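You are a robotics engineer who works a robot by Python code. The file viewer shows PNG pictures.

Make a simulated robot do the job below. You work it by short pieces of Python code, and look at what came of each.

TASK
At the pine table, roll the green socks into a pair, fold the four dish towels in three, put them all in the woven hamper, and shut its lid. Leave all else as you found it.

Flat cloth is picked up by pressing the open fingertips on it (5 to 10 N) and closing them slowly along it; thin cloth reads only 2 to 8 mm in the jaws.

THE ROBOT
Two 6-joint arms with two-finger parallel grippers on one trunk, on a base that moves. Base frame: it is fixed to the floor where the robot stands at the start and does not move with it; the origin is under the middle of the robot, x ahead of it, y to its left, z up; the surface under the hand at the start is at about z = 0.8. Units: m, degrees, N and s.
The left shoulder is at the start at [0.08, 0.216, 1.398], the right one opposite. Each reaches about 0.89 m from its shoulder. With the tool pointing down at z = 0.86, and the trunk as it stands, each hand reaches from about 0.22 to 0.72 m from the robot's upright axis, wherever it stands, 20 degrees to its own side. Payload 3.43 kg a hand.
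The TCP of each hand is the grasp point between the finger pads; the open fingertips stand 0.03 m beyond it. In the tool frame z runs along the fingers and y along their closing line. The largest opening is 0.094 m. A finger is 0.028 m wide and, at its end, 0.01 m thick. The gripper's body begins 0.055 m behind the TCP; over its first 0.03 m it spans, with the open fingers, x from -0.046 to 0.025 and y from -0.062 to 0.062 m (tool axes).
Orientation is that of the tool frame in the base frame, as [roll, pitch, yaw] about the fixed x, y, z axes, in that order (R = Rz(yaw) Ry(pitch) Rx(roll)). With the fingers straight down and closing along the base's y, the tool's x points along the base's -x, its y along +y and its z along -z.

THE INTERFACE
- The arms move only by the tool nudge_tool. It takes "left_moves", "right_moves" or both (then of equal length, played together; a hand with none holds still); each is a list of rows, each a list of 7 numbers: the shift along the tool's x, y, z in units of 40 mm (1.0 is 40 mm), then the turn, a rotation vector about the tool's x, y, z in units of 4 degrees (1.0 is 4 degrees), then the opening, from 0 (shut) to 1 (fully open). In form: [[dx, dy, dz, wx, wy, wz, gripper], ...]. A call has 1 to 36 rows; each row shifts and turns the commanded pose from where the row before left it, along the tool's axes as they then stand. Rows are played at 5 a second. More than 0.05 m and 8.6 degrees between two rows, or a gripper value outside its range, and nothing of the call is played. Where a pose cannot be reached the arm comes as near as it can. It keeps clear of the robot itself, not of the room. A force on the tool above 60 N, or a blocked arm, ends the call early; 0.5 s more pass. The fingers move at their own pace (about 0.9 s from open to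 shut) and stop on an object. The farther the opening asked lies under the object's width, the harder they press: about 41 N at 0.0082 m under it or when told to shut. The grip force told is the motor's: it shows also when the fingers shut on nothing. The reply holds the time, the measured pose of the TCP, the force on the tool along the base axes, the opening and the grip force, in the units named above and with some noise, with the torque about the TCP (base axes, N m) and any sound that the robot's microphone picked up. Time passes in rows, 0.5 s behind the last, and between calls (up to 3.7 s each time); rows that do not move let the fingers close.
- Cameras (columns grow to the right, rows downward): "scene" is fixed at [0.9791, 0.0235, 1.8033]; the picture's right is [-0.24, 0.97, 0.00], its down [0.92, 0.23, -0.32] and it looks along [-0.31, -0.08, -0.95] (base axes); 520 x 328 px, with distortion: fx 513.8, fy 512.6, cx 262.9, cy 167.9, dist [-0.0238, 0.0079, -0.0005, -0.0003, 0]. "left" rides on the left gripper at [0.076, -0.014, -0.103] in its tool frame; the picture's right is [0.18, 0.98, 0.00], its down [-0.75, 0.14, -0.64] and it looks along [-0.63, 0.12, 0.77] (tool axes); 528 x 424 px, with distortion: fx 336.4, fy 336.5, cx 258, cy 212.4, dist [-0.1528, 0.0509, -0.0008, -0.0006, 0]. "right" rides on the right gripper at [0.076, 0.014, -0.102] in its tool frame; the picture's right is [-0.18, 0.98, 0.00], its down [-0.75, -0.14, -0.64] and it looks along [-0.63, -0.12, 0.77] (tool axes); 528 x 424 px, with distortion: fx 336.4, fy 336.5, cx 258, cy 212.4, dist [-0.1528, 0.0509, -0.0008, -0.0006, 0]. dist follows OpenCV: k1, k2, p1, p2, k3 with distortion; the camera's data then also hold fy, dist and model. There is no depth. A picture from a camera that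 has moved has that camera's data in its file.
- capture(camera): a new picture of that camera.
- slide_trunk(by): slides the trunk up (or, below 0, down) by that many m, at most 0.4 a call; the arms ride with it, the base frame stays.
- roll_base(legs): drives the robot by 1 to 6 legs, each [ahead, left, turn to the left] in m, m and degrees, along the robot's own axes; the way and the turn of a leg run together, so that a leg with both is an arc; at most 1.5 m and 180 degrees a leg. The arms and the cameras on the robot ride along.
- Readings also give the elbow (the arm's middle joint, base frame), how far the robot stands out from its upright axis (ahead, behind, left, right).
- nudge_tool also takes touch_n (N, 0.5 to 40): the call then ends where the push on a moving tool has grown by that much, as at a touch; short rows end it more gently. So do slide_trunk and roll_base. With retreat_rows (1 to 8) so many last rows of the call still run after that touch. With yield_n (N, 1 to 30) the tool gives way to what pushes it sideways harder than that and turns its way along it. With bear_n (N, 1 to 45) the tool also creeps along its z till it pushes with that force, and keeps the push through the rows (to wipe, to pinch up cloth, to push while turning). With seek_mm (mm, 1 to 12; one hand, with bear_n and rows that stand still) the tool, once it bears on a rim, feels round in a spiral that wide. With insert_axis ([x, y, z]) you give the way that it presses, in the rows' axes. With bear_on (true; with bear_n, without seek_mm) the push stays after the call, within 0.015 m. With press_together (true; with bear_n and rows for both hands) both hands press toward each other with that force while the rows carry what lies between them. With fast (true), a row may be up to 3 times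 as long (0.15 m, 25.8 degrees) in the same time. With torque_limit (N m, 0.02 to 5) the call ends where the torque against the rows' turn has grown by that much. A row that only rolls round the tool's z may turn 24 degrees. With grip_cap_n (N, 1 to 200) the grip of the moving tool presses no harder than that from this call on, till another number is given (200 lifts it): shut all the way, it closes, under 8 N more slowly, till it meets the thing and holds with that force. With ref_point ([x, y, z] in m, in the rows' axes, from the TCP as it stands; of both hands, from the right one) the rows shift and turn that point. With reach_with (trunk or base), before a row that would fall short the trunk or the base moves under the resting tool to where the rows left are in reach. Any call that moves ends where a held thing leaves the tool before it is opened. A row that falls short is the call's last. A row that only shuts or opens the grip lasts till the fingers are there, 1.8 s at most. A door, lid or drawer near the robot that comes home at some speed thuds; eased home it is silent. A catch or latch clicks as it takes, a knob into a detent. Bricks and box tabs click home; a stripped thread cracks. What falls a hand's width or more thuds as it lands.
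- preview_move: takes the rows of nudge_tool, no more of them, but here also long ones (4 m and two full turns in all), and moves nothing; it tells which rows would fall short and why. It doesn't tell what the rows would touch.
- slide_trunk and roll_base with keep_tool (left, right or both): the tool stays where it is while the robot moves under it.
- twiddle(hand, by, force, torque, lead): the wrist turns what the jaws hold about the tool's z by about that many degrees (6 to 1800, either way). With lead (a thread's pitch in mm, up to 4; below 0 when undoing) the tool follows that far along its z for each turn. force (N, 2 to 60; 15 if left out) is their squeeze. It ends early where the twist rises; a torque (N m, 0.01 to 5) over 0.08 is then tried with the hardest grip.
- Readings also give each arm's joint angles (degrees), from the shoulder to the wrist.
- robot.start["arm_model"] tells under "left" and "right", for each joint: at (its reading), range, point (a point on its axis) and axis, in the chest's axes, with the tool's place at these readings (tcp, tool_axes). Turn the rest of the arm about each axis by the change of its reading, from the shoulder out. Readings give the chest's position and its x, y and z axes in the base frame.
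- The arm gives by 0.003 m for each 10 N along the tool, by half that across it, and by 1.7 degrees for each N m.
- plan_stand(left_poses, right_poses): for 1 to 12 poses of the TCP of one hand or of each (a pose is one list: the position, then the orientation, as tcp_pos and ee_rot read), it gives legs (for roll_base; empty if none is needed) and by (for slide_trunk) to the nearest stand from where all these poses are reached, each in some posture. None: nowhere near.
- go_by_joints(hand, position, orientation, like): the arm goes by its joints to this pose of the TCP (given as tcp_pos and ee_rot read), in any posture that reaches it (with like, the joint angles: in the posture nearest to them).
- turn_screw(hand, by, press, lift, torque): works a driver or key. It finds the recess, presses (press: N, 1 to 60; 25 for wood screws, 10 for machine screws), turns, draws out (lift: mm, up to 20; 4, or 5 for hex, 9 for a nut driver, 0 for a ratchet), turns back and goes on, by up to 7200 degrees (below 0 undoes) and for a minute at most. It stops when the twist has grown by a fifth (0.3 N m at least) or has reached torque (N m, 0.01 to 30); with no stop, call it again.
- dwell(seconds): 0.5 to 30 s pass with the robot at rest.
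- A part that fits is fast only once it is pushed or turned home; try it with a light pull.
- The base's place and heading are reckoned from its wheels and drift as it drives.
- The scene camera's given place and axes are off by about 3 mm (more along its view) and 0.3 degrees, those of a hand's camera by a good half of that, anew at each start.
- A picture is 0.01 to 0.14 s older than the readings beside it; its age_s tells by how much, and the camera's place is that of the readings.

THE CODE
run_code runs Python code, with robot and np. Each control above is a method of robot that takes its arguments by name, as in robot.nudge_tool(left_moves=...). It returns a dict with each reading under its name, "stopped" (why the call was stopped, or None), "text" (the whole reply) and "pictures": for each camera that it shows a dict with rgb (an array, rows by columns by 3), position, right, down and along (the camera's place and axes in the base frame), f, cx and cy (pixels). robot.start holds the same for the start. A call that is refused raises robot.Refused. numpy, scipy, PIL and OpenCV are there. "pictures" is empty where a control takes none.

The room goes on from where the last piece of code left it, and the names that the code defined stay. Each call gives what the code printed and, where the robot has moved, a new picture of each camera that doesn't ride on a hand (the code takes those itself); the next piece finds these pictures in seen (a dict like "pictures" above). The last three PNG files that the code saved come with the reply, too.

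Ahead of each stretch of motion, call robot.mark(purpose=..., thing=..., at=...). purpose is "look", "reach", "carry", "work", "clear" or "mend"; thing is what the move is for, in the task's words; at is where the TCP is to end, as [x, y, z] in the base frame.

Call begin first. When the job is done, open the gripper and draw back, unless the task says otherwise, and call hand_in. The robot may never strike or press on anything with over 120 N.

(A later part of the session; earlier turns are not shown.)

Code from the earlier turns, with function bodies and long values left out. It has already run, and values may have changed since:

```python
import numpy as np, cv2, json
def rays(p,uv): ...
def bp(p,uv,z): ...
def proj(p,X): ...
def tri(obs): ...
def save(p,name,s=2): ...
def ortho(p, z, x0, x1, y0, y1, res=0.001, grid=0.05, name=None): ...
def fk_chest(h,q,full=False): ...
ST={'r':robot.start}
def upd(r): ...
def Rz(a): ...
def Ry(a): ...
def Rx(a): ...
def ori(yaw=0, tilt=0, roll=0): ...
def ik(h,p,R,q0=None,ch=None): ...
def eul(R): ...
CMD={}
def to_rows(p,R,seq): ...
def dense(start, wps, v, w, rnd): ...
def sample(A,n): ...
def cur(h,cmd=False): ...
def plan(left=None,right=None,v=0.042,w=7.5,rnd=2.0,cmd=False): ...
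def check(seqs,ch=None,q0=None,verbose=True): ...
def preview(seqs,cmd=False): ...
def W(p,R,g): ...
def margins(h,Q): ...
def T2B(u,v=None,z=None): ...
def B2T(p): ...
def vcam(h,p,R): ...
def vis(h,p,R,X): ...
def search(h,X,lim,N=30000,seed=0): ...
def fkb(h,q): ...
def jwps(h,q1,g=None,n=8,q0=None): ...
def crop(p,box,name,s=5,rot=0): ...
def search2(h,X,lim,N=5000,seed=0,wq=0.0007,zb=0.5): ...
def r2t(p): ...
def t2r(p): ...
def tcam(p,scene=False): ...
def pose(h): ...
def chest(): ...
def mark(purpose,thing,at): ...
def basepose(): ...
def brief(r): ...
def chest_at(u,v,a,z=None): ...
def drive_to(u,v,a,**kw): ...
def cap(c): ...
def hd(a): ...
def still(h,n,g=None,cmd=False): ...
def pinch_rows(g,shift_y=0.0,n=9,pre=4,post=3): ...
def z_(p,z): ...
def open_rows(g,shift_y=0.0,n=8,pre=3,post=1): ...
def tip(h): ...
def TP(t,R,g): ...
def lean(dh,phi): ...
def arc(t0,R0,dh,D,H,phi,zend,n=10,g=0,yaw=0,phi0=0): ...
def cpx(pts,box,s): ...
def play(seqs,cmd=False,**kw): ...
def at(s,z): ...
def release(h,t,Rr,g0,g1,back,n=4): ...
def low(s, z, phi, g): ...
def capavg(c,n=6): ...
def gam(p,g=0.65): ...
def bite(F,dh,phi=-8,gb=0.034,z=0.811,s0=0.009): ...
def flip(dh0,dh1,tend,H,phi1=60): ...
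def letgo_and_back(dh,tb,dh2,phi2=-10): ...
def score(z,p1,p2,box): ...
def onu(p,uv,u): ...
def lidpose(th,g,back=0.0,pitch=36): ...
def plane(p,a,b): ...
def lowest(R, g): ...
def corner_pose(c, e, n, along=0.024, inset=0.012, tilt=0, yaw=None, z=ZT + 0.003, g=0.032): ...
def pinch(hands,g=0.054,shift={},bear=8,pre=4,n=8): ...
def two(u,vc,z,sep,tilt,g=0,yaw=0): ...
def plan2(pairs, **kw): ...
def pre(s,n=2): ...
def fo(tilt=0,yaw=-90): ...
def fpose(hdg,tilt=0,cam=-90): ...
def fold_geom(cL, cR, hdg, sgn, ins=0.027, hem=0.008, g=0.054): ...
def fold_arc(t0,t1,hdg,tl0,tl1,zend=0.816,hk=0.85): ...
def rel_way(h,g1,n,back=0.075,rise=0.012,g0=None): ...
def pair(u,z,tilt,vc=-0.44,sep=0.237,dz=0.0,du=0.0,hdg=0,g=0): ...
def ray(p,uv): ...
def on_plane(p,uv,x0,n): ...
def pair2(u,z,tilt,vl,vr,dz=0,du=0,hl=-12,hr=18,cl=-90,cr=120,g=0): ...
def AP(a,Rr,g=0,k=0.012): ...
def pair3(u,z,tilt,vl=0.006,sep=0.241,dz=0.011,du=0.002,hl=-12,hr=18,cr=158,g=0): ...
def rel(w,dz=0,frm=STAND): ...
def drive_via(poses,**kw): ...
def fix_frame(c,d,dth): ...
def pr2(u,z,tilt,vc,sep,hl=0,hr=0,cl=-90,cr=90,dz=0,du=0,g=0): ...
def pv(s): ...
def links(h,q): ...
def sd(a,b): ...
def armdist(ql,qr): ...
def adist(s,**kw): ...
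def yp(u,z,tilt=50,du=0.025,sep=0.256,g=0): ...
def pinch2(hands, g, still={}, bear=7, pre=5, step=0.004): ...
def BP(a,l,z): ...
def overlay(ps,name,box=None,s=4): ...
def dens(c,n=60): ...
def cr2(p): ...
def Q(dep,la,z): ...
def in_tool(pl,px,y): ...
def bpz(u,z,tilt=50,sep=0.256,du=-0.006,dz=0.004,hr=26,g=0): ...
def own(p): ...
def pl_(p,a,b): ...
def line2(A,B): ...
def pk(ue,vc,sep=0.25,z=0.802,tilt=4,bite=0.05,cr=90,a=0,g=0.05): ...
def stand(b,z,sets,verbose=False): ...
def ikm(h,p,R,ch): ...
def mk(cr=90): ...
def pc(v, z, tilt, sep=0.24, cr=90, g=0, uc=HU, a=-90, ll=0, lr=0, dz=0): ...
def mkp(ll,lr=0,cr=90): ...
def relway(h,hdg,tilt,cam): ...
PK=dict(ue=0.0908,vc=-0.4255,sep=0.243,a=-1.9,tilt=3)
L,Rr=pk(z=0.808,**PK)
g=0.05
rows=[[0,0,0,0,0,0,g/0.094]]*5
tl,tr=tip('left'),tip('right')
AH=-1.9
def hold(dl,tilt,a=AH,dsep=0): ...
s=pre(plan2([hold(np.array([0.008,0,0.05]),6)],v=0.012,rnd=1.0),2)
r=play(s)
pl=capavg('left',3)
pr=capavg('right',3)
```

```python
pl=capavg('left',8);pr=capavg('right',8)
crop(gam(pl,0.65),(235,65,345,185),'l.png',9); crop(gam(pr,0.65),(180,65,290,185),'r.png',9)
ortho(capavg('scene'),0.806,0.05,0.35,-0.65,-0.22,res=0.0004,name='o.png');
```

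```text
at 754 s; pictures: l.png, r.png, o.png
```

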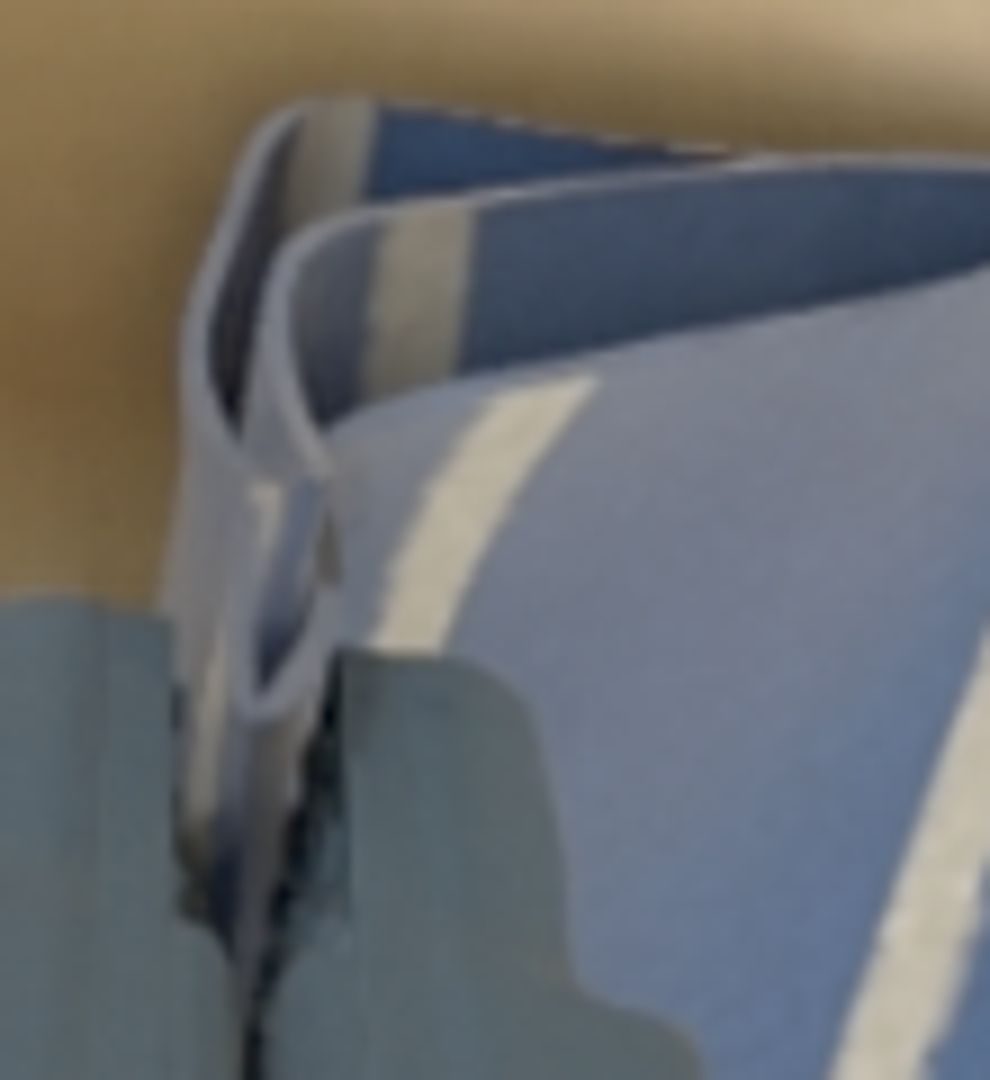

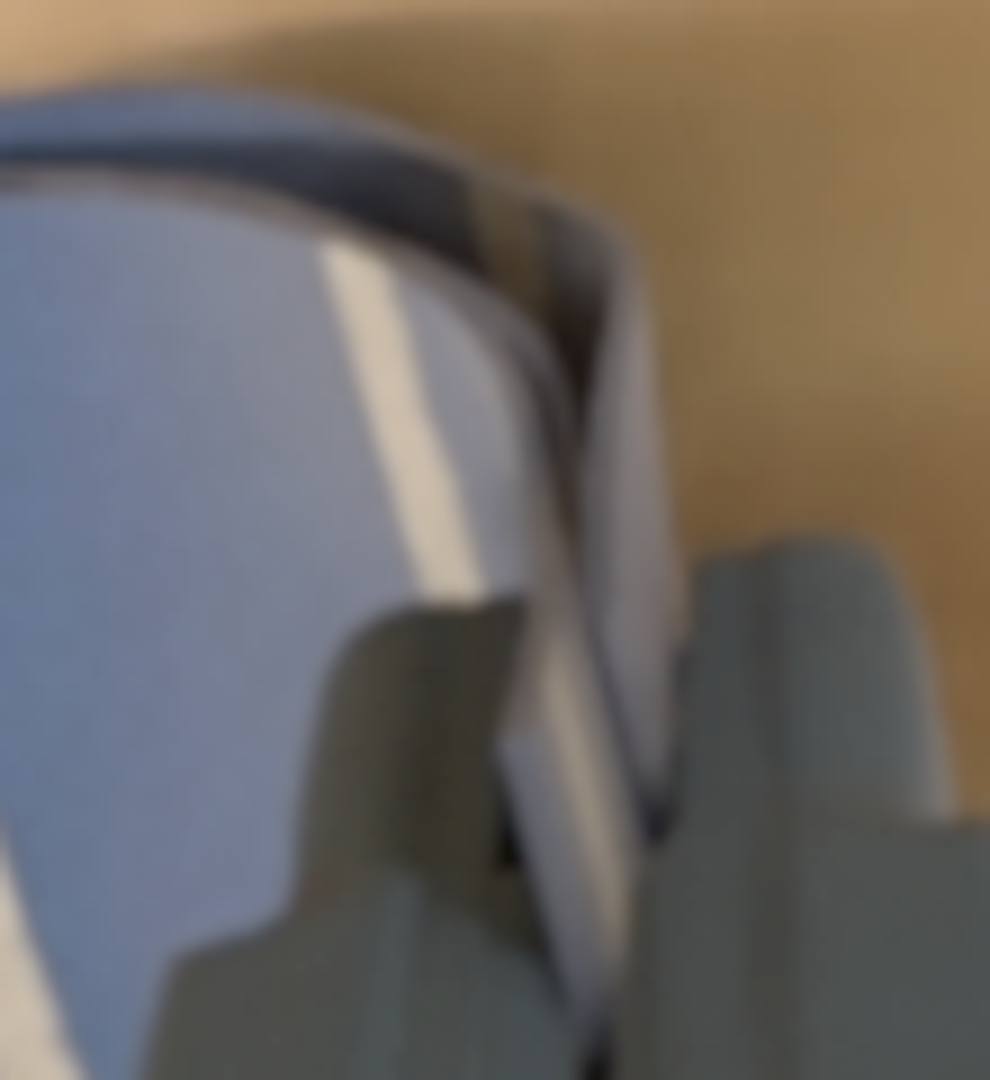

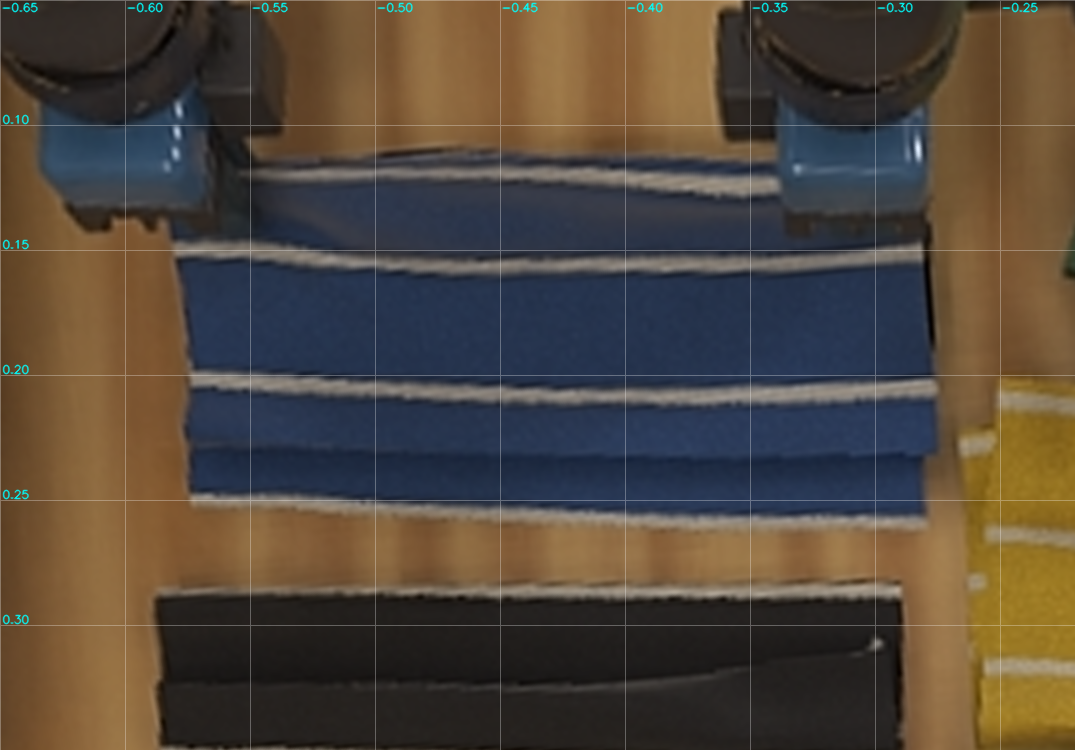

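```python
SEP=np.linalg.norm(tl-tr); print(SEP)
def pcc(u,v,z,tilt,a,sep=None,g=0): return pc(v,z,tilt,sep=sep or SEP,uc=u,a=a,g=g)
Bs=(-0.24,-0.33,-62)
def sweep(T,A,B,z=None):
    q={'left':[0,20,0,80,0,-90,-90],'right':[0,20,0,80,0,-90,-60]}
    for k in np.linspace(0,1,5):
        b=np.array(A)+k*(np.array(B)-A); ch=chest_at(*b,z)
        ql,el=ik('left',T[0][0],T[0][1],q['left'],ch); qr,er=ik('right',T[1][0],T[1][1],q['right'],ch); q={'left':ql,'right':qr}
        print(b.round(2),ql.round().astype(int),round(el,4),qr.round().astype(int),round(er,4),round(float(armdist(ql,qr)[0]),3))
for T in [pcc(0.21,-0.62,1.095,30,-55),pcc(0.20,-0.66,1.095,32,-62)]:
    sweep(T,basepose(),Bs); print()
```

```text
0.24132201357460886
[ -0.36  -0.24 -14.2 ] [ -26   51    0   55    7  -77 -104] 0.0 [   4   18    0  116  -18 -108  -63] 0.0 0.234
[ -0.33  -0.26 -26.15] [ -15   36    0   84    7  -91 -102] 0.0 [ -12   19    0  114  -20 -108  -60] 0.0 0.235
[ -0.3   -0.29 -38.1 ] [  -2   24    0  105    8 -100 -102] 0.0 [ -26   21    0  111  -21 -108  -58] 0.0 0.235
[ -0.27  -0.31 -50.05] [  13   14    0  122    9 -107 -103] 0.0 [ -39   22    0  108  -21 -107  -57] 0.0 0.234
[ -0.24  -0.33 -62.  ] [  30    4    0  135   12 -111 -106] 0.0 [ -50   24    0  106  -21 -106  -57] 0.0 0.23

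[ -0.36  -0.24 -14.2 ] [ -28   60    0   37   11  -67 -111] 0.0 [   6   17    0  116  -22 -107  -59] 0.0 0.228
[ -0.33  -0.26 -26.15] [ -17   41    0   75   10  -85 -107] 0.0 [ -10   18    0  114  -23 -107  -56] 0.0 0.23
[ -0.3   -0.29 -38.1 ] [  -5   28    0   98   10  -95 -105] 0.0 [ -24   20    0  112  -24 -107  -54] 0.0 0.231
[ -0.27  -0.31 -50.05] [   9   17    0  116   11 -102 -106] 0.0 [ -37   21    0  109  -25 -107  -53] 0.0 0.231
[ -0.24  -0.33 -62.  ] [  25    7    0  130   14 -107 -108] 0.0 [ -48   22    0  107  -24 -106  -53] 0.0 0.228
at 754 s; pictures: none, as the robot has not moved
```

```python
T=pcc(0.20,-0.66,1.10,33,-62)
pairs=[pcc(0.195,-0.426,0.915,13,-2),pcc(0.235,-0.428,0.975,20,-3),pcc(0.225,-0.47,1.085,31,-18),T]
s=plan2(pairs,v=0.024,w=5,rnd=2)
check(s); print(min(adist(s)))
r=play(s)
ps=capavg('scene');pl=capavg('left',3);pr=capavg('right',3)
save(gam(pl,0.7),'l.png',2); save(gam(pr,0.7),'r.png',2); overlay(ps,'s.png',(0,40,300,328))
```

```text
left 24 rows; worst err 0.0000 at 18 qmin [ -28.   13.    0.   40.  -10.  -96. -111.] qmax [-18.  59.   0. 101.  11. -68. -57.] end [ -28.   59.    0.   40.   11.  -68. -111.]
right 24 rows; worst err 0.0000 at 23 qmin [  -6.   17.    0.   76.  -23. -107.  -97.] qmax [  5.  23.   0. 117.   2. -88. -59.] end [   5.   17.    0.  117.  -23. -107.  -59.]
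0.224
t 758.9 stopped: None
  left [ 0.2991 -0.5865  1.1265] z [ 0.26 -0.49 -0.83] y [ 0.4  -0.73  0.55] F [ 1.  -2.3 -1.9] gap 0.0049 gf 40.7 q [-28, 58, 0, 42, 12, -68, -111]
  right [ 0.086  -0.7017  1.1255] z [ 0.26 -0.48 -0.84] y [-0.4   0.74 -0.55] F [-0.3  0.9 -2.9] gap 0.0064 gf 10.4 q [5, 17, 0, 117, -23, -107, -60]
  base [ -0.362  -0.241 -14.2  ] chest z 1.4405
  | stops so far: 1
at 760 s; pictures: scene, l.png, r.png, s.png
```

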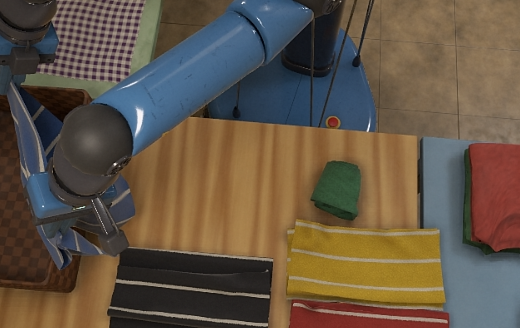

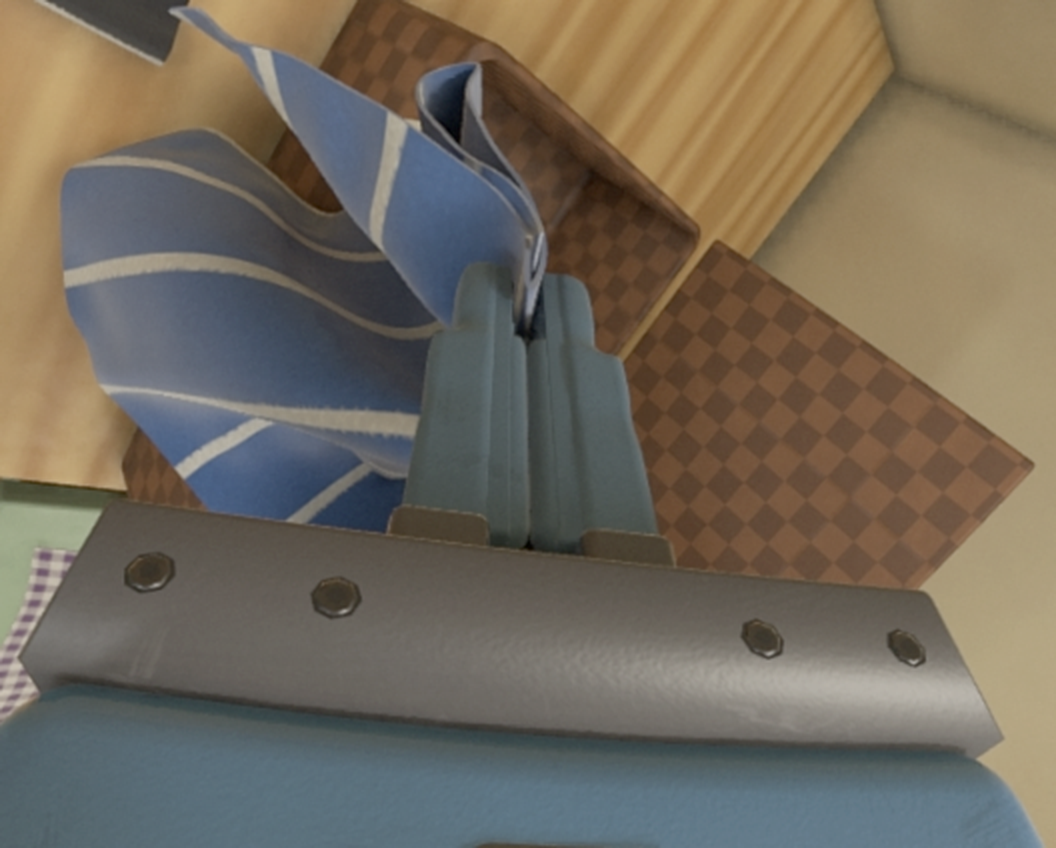

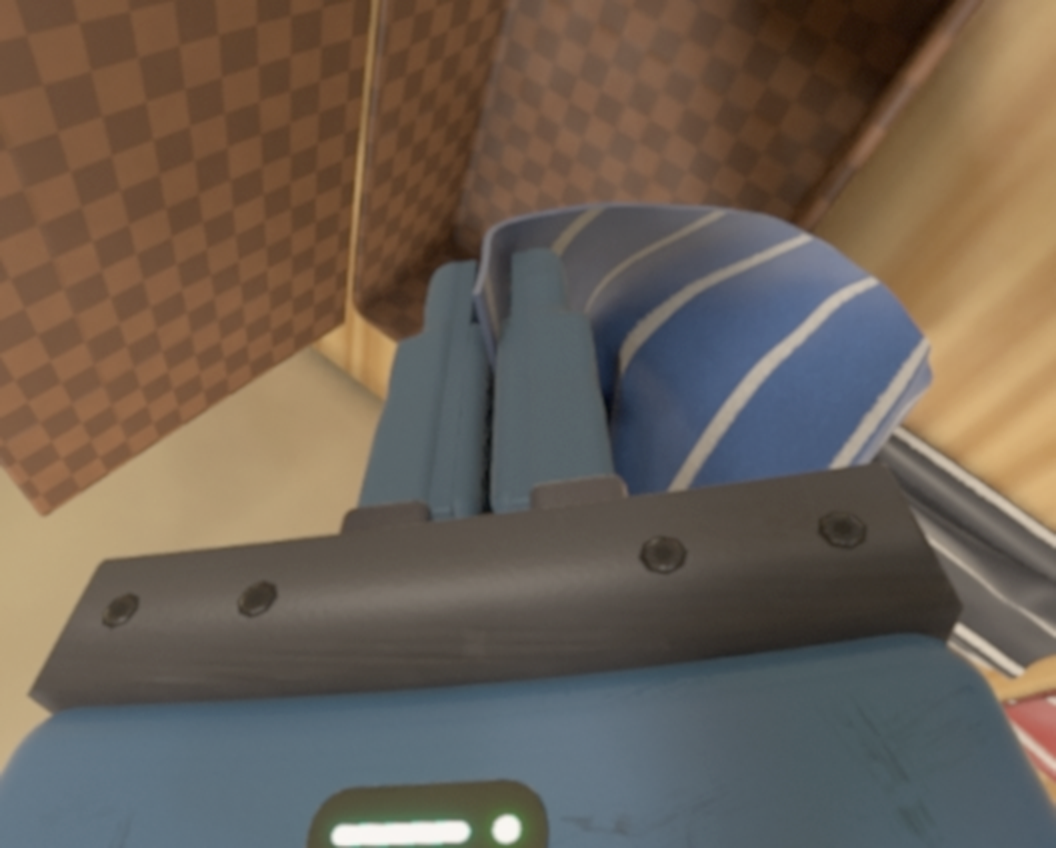

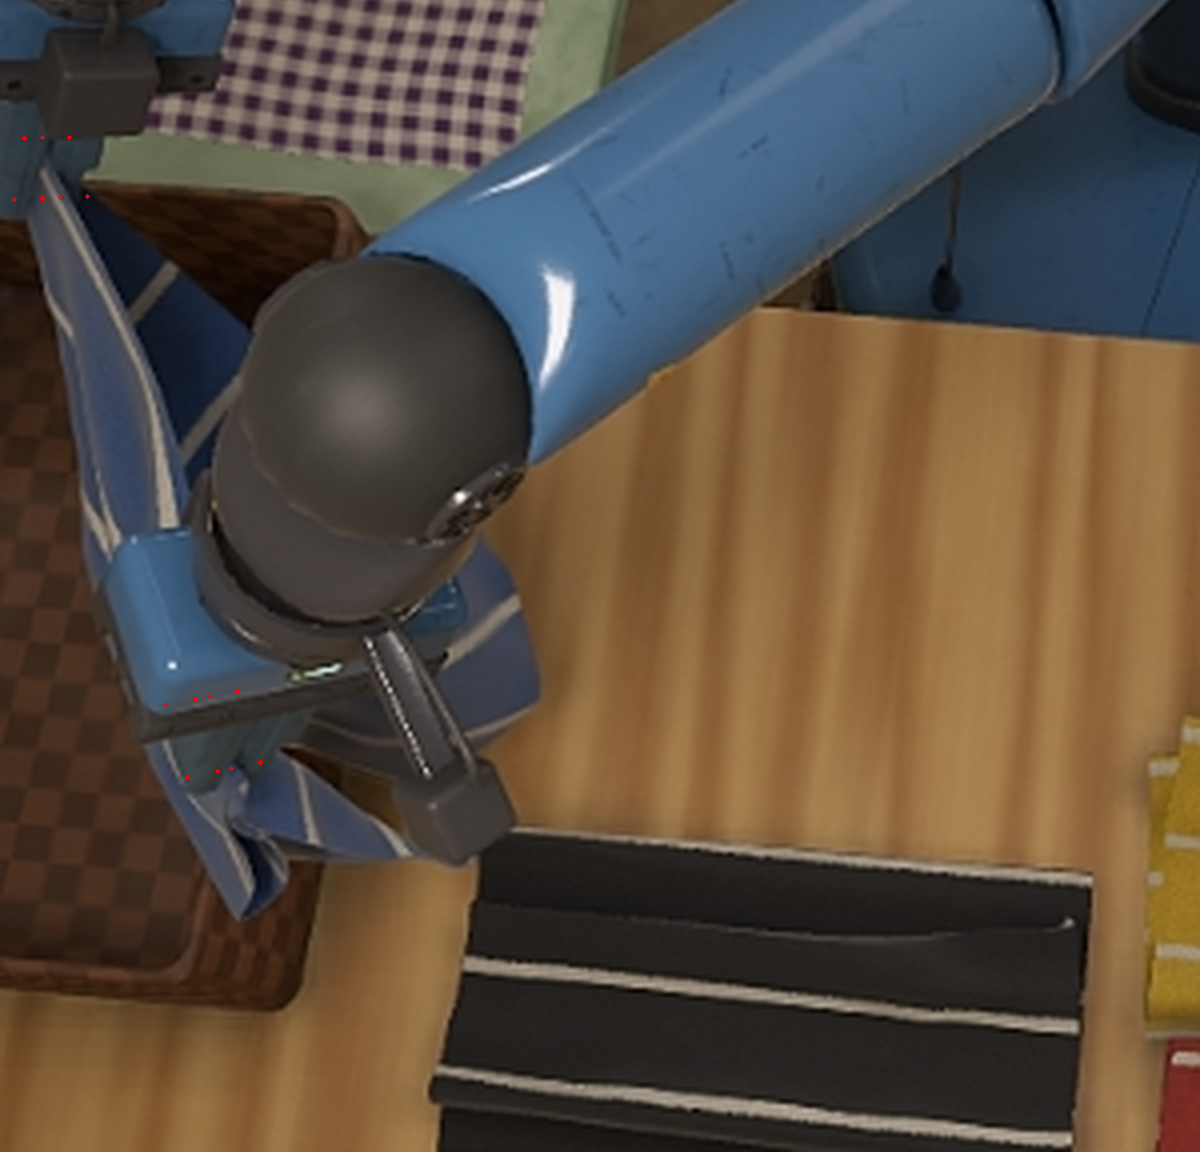

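```python
pl=capavg('left',8);pr=capavg('right',8)
crop(gam(pl,0.65),(195,20,315,190),'l.png',7); crop(gam(pr,0.65),(200,90,320,270),'r.png',7)
print(ST['r']['text'])
```

```text
time_s: 758.9
left_tcp_pos: [0.885, -0.3177, 1.1265]
left_ee_rot: [146.4, 0.2, 37.0]
left_contact_force: [1.3, -2.1, -1.9]
left_wrist_torque: [0.17, 0.34, 0.18]
left_finger_gap: 0.0049
left_finger_force: 40.7
left_joint angles: [-27.9, 57.7, 0.0, 42.4, 11.6, -68.5, -110.6]
left_elbow: [0.551, -0.05, 1.278]
right_tcp_pos: [0.6916, -0.4635, 1.1255]
right_ee_rot: [-146.9, -0.2, -143.1]
right_contact_force: [-0.4, 0.9, -2.9]
right_wrist_torque: [-0.23, -0.22, 0.08]
right_finger_gap: 0.0064
right_finger_force: 10.4
right_joint angles: [5.2, 16.8, 0.0, 117.0, -22.6, -106.7, -59.8]
right_elbow: [0.374, -0.325, 1.104]
left joints allow a turn about the tool's z of: [60.0, -280.0]
right joints allow a turn about the tool's z of: [230.0, -110.0]
trunk travel left (down, up): [-0.772, 0.068]
robot x, y, heading: [0.1796, -0.0752, -5.6]
stands out: [0.76, 0.37, 0.37, 0.37]
chest position: [0.1788, -0.076, 1.4405]
chest axes: [[0.995, -0.1, -0.0002], [0.1, 0.995, -0.0001], [0.0003, 0.0001, 1.0]]
stops so far: 1
at 760 s; pictures: l.png, r.png
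```

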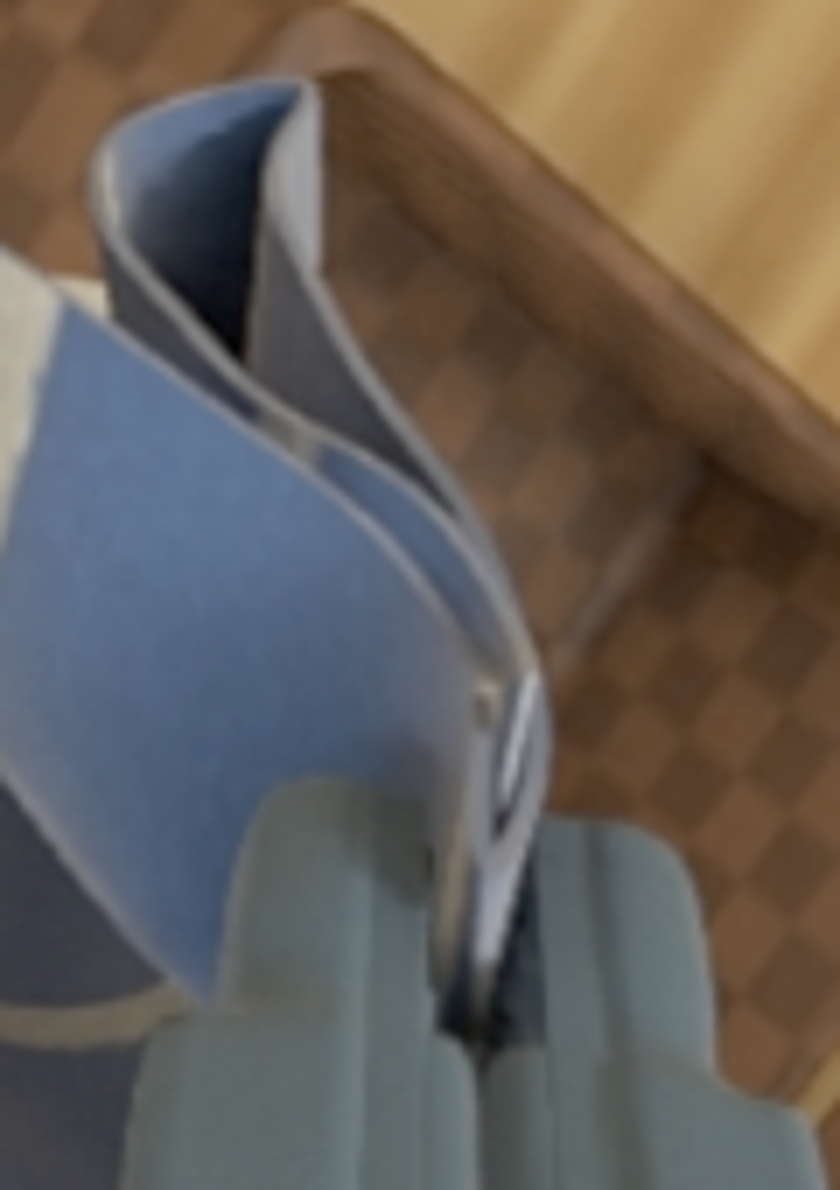

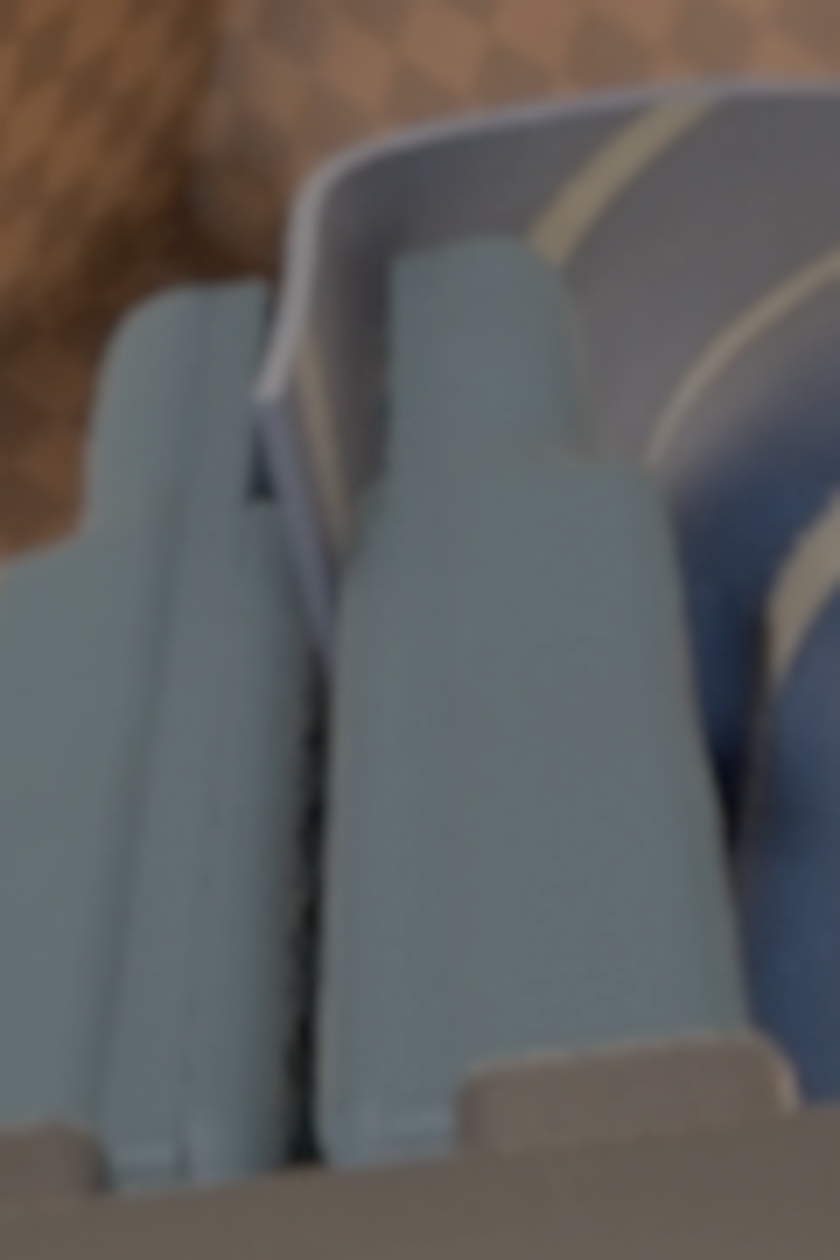

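```python
print(tip('left'),tip('right'))
pairs=[(TP([0.315,-0.565,1.165],fpose(-55,48,-75),0),TP([0.135,-0.665,1.255],fpose(-57,50,108),0)),
       (TP([0.335,-0.470,1.175],fpose(-43,68,-35),0),TP([0.240,-0.545,1.365],fpose(-47,70,148),0)),
       (TP([0.335,-0.410,1.160],fpose(-33,82,0),0),TP([0.345,-0.430,1.392],fpose(-38,82,178),0))]
s=plan2(pairs,v=0.022,w=6)
o=check(s); print(adist(s)); print(pv(s)); print(o['left'][0].round().astype(int)[::2])
print([round(float(np.linalg.norm((a[0]+0.03*a[1][:,2])-(b[0]+0.03*b[1][:,2]))),3) for a,b in zip(s['left'],s['right'])])
```

```text
[ 0.3069 -0.6011  1.1015] [ 0.0937 -0.7162  1.1004]
left 25 rows; worst err 0.0000 at 23 qmin [ -28.   15.    0.   44.    2.  -71. -110.] qmax [-17.  57.   0.  98.  14. -31.  -2.] end [-17.  15.   0.  98.   2. -31.  -2.]
right 25 rows; worst err 0.0000 at 0 qmin [ -34.   17.    0.   90.  -61. -111. -141.] qmax [  5.  47.   0. 125. -23. -75. -61.] end [ -34.   47.    0.   90.  -61.  -75. -141.]
[0.227, 0.222, 0.218, 0.215, 0.213, 0.211, 0.209, 0.206, 0.202, 0.196, 0.191, 0.188, 0.187, 0.187, 0.189, 0.187, 0.184, 0.18, 0.175, 0.171, 0.168, 0.166, 0.164, 0.164, 0.164]
every row is in reach
[[ -28   57    0   44   12  -69 -110]
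 [ -27   53    0   54   12  -71 -104]
 [ -26   49    0   62   13  -71  -99]
 [ -26   46    0   69   12  -71  -93]
 [ -25   43    0   75   13  -70  -87]
 [ -23   38    0   81   14  -66  -77]
 [ -21   34    0   86   14  -62  -68]
 [ -20   30    0   90   13  -58  -57]
 [ -19   27    0   94   12  -53  -46]
 [ -18   23    0   96   11  -47  -36]
 [ -18   20    0   97   10  -41  -25]
 [ -17   17    0   98    6  -35  -12]
 [ -17   15    0   98    2  -31   -2]]
[0.241, 0.237, 0.233, 0.23, 0.228, 0.226, 0.225, 0.224, 0.222, 0.219, 0.216, 0.215, 0.215, 0.216, 0.218, 0.221, 0.224, 0.222, 0.22, 0.22, 0.221, 0.223, 0.227, 0.231, 0.233]
at 760 s; pictures: scene
```

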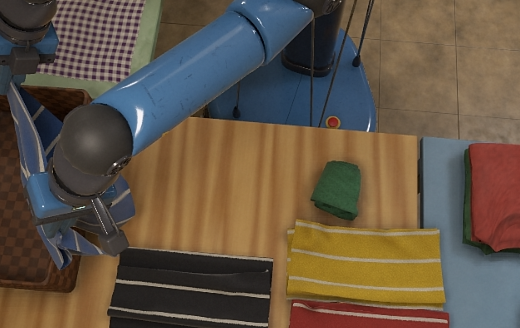

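```python
mark('mend','blue dish towel',pairs[-1][1][0])
r=play(s)
ps=capavg('scene');pl=capavg('left',3);pr=capavg('right',3)
save(gam(pl,0.65),'l.png',2); save(gam(pr,0.7),'r.png',2); save(ps,'s.png',2)
```

```text
t 765.9 stopped: None
  left [ 0.3112 -0.3945  1.1654] z [ 0.83 -0.54 -0.14] y [0.55 0.84 0.01] F [ 0.4 -4.6 -1.7] gap 0.0046 gf 41.3 q [-17, 16, 0, 98, 3, -32, -3]
  right [ 0.3209 -0.4118  1.3969] z [ 0.78 -0.61 -0.13] y [-0.62 -0.79 -0.04] F [-0.5 -1.1 -1.9] gap 0.0064 gf 9.9 q [-34, 46, 0, 90, -61, -75, -141]
  base [ -0.362  -0.241 -14.2  ] chest z 1.4405
  | stops so far: 1
at 769 s; pictures: scene, l.png, r.png, s.png
```

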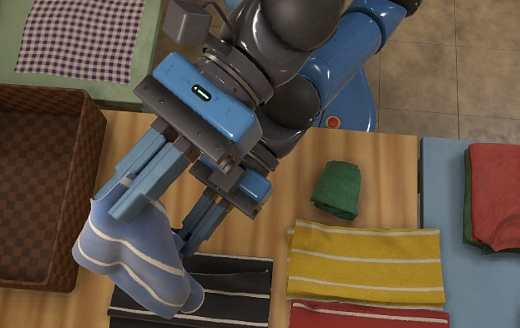

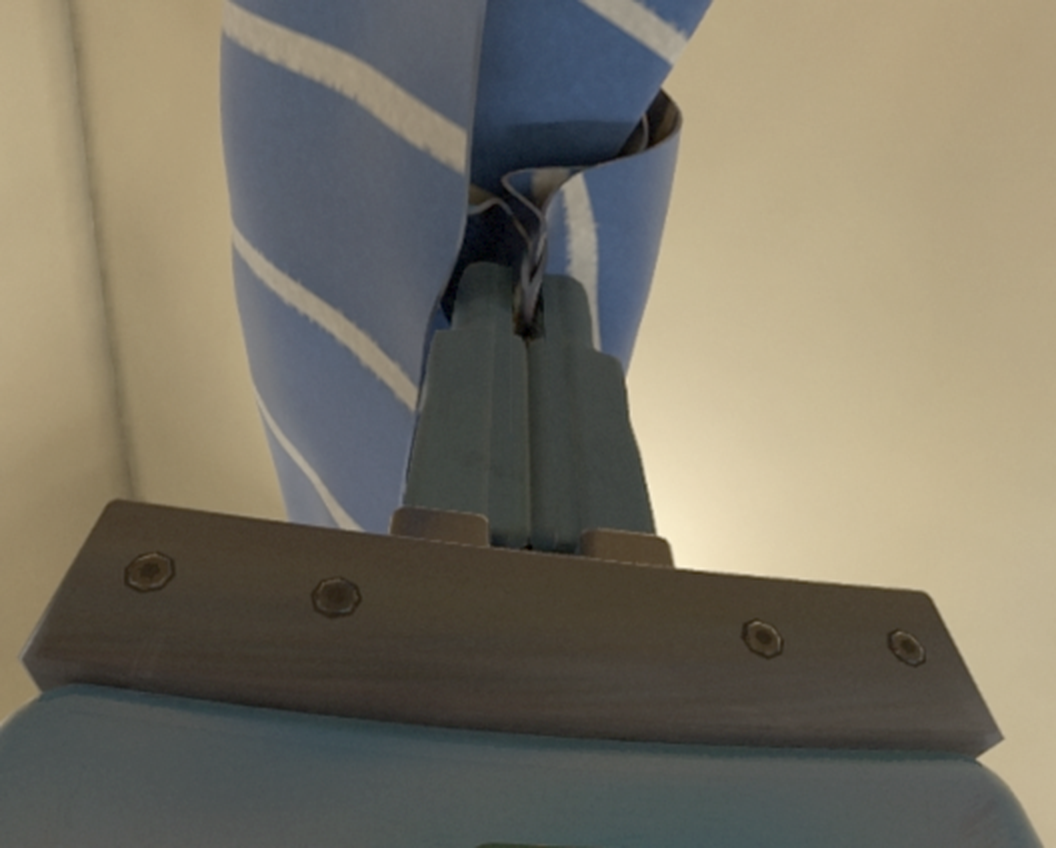

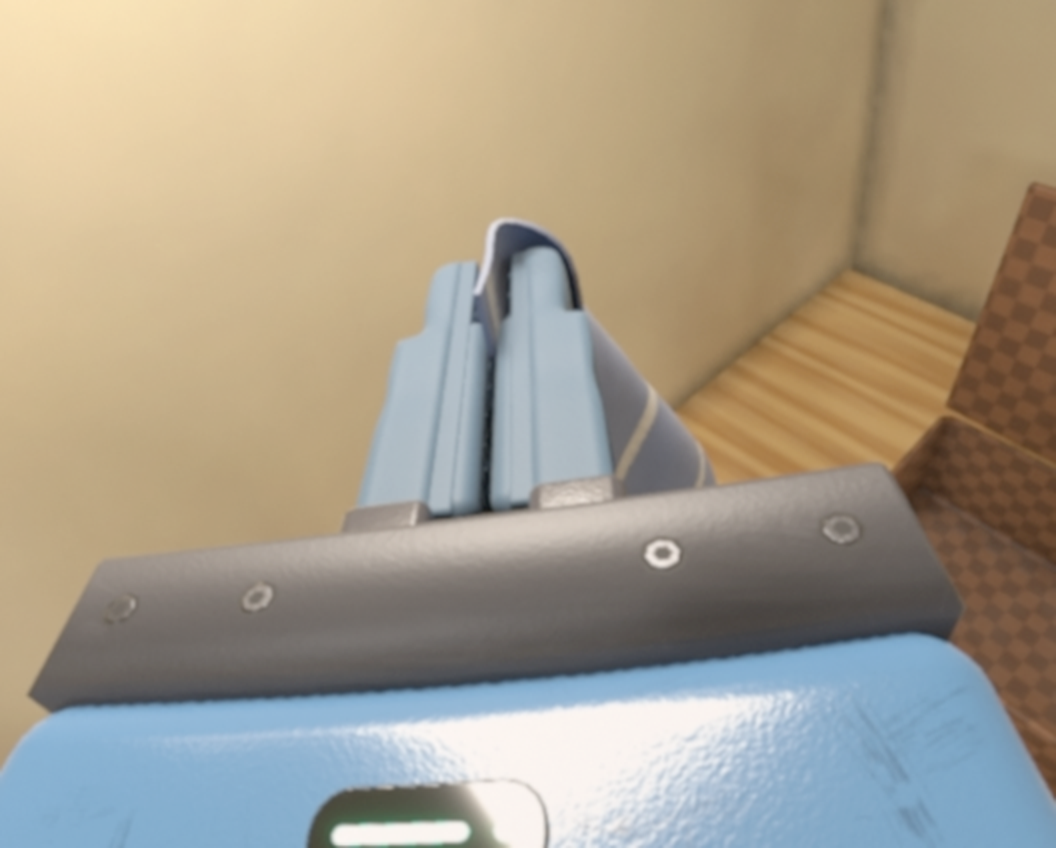

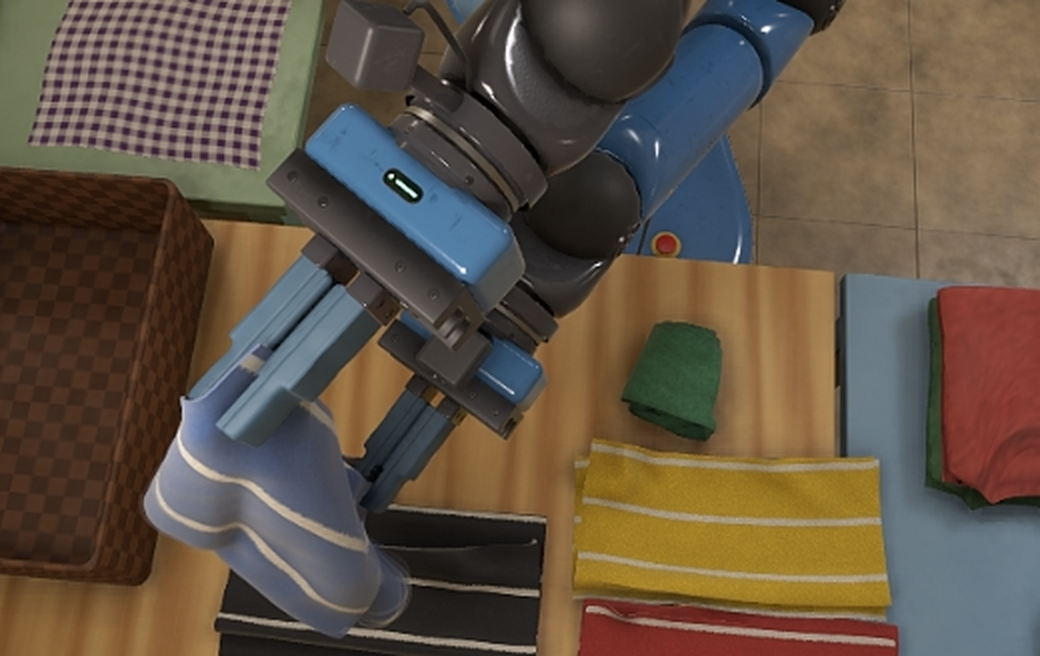

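```python
p_,R_,_=cur('left')
r=play({'left':[(p_,R_,gg/0.094) for gg in (0.010,0.014,0.018,0.022,0.026,0.026,0.026)]})
ps=capavg('scene');pl=capavg('left',3)
save(gam(pl,0.6),'l.png',2); save(ps,'s.png',2)
```

```text
t 775.4 stopped: None
  left [ 0.3115 -0.395   1.1655] z [ 0.83 -0.54 -0.14] y [0.55 0.84 0.01] F [ 0.7 -4.1 -1.5] gap 0.0264 gf 0.0 q [-17, 16, 0, 98, 3, -32, -3]
  right [ 0.3208 -0.4121  1.3968] z [ 0.78 -0.61 -0.13] y [-0.62 -0.79 -0.04] F [-0.3 -0.9 -1.6] gap 0.0064 gf 10.5 q [-34, 46, 0, 90, -61, -75, -141]
  base [ -0.362  -0.241 -14.2  ] chest z 1.4405
  | stops so far: 1
at 776 s; pictures: scene, l.png, s.png
```

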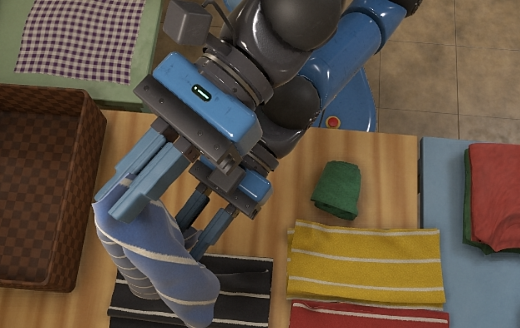

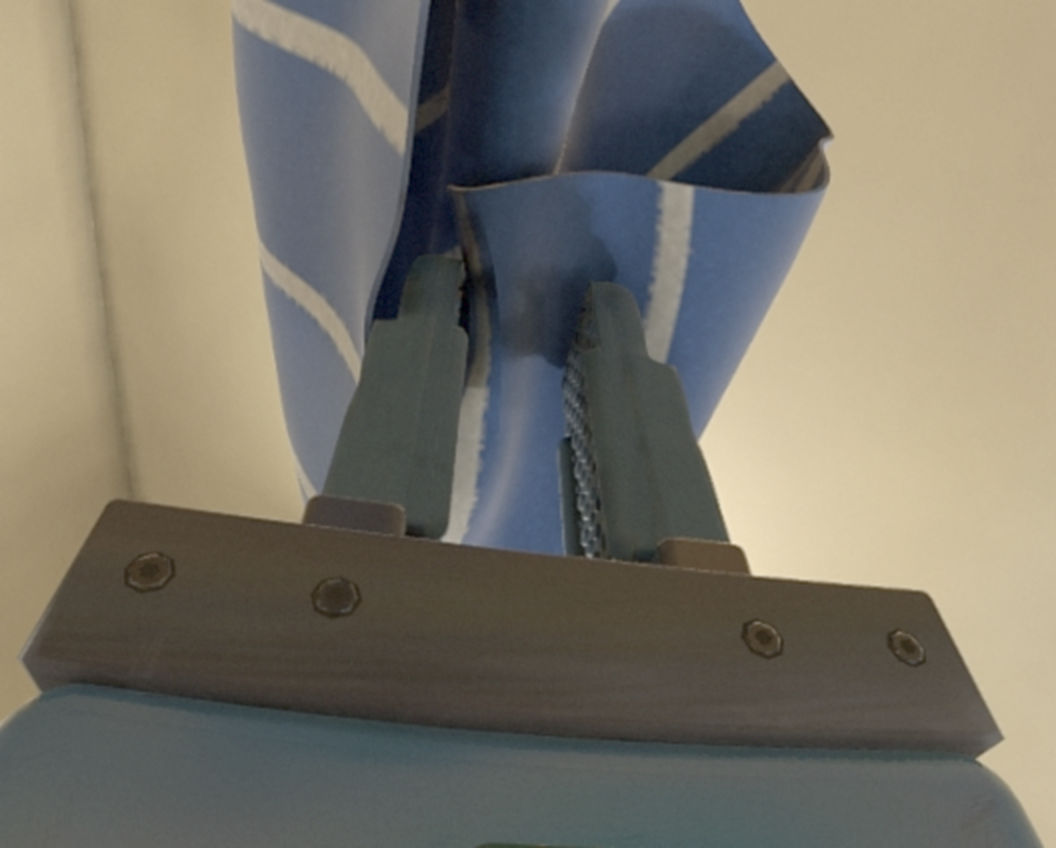

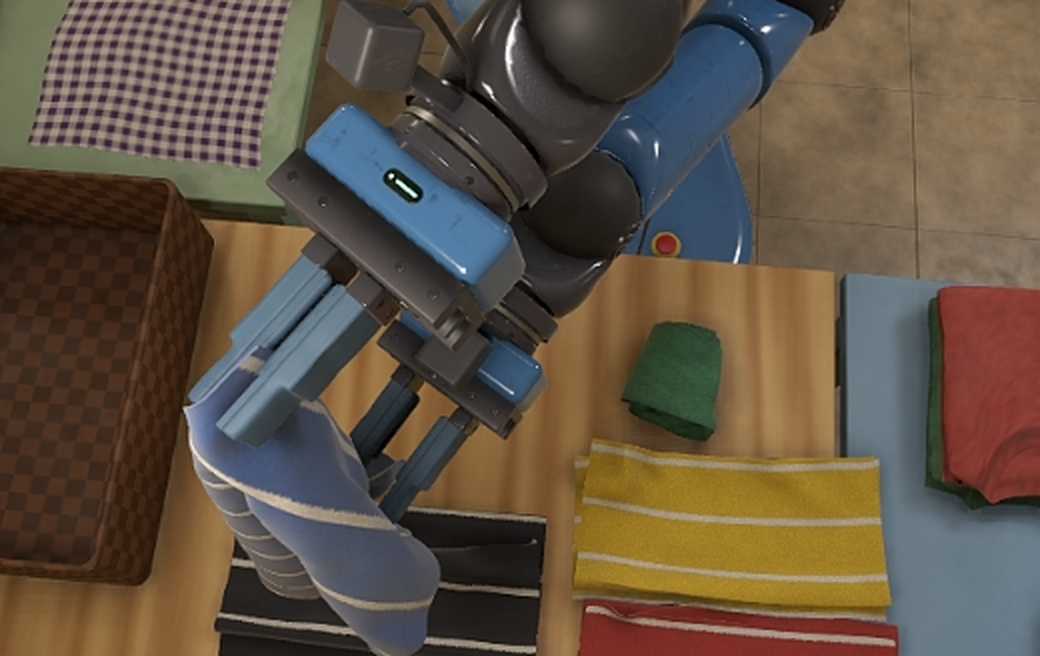

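```python
pl0=capavg('left',8); ps=capavg('scene')
crop(gam(pl0,0.55),(180,70,340,290),'l.png',5); crop(gam(ps,0.6),(150,185,250,285),'s.png',9)
p,Rl=pose('left')
for px in [(226,93.5),(232,130),(234,165),(229,200),(224,266)]:
    d=Rl.T@ray(pl0,px); o=Rl.T@(pl0['position']-p)
    print(px,[(o+d*(z-o[2])/d[2]).round(4) for z in (0.02,0.035,0.05)])
```

```text
(226, 93.5) [array([ 0.0294, -0.0176,  0.02  ]), array([ 0.0237, -0.0181,  0.035 ]), array([ 0.018 , -0.0185,  0.05  ])]
(232, 130) [array([ 0.0149, -0.0133,  0.02  ]), array([ 0.0074, -0.0132,  0.035 ]), array([-0.    , -0.0131,  0.05  ])]
(234, 165) [array([-0.0012, -0.0102,  0.02  ]), array([-0.0106, -0.0097,  0.035 ]), array([-0.0201, -0.0092,  0.05  ])]
(229, 200) [array([-0.0204, -0.0098,  0.02  ]), array([-0.0322, -0.0093,  0.035 ]), array([-0.0439, -0.0087,  0.05  ])]
(224, 266) [array([-0.0668, -0.0066,  0.02  ]), array([-0.0842, -0.0056,  0.035 ]), array([-0.1017, -0.0047,  0.05  ])]
at 776 s; pictures: l.png, s.png
```

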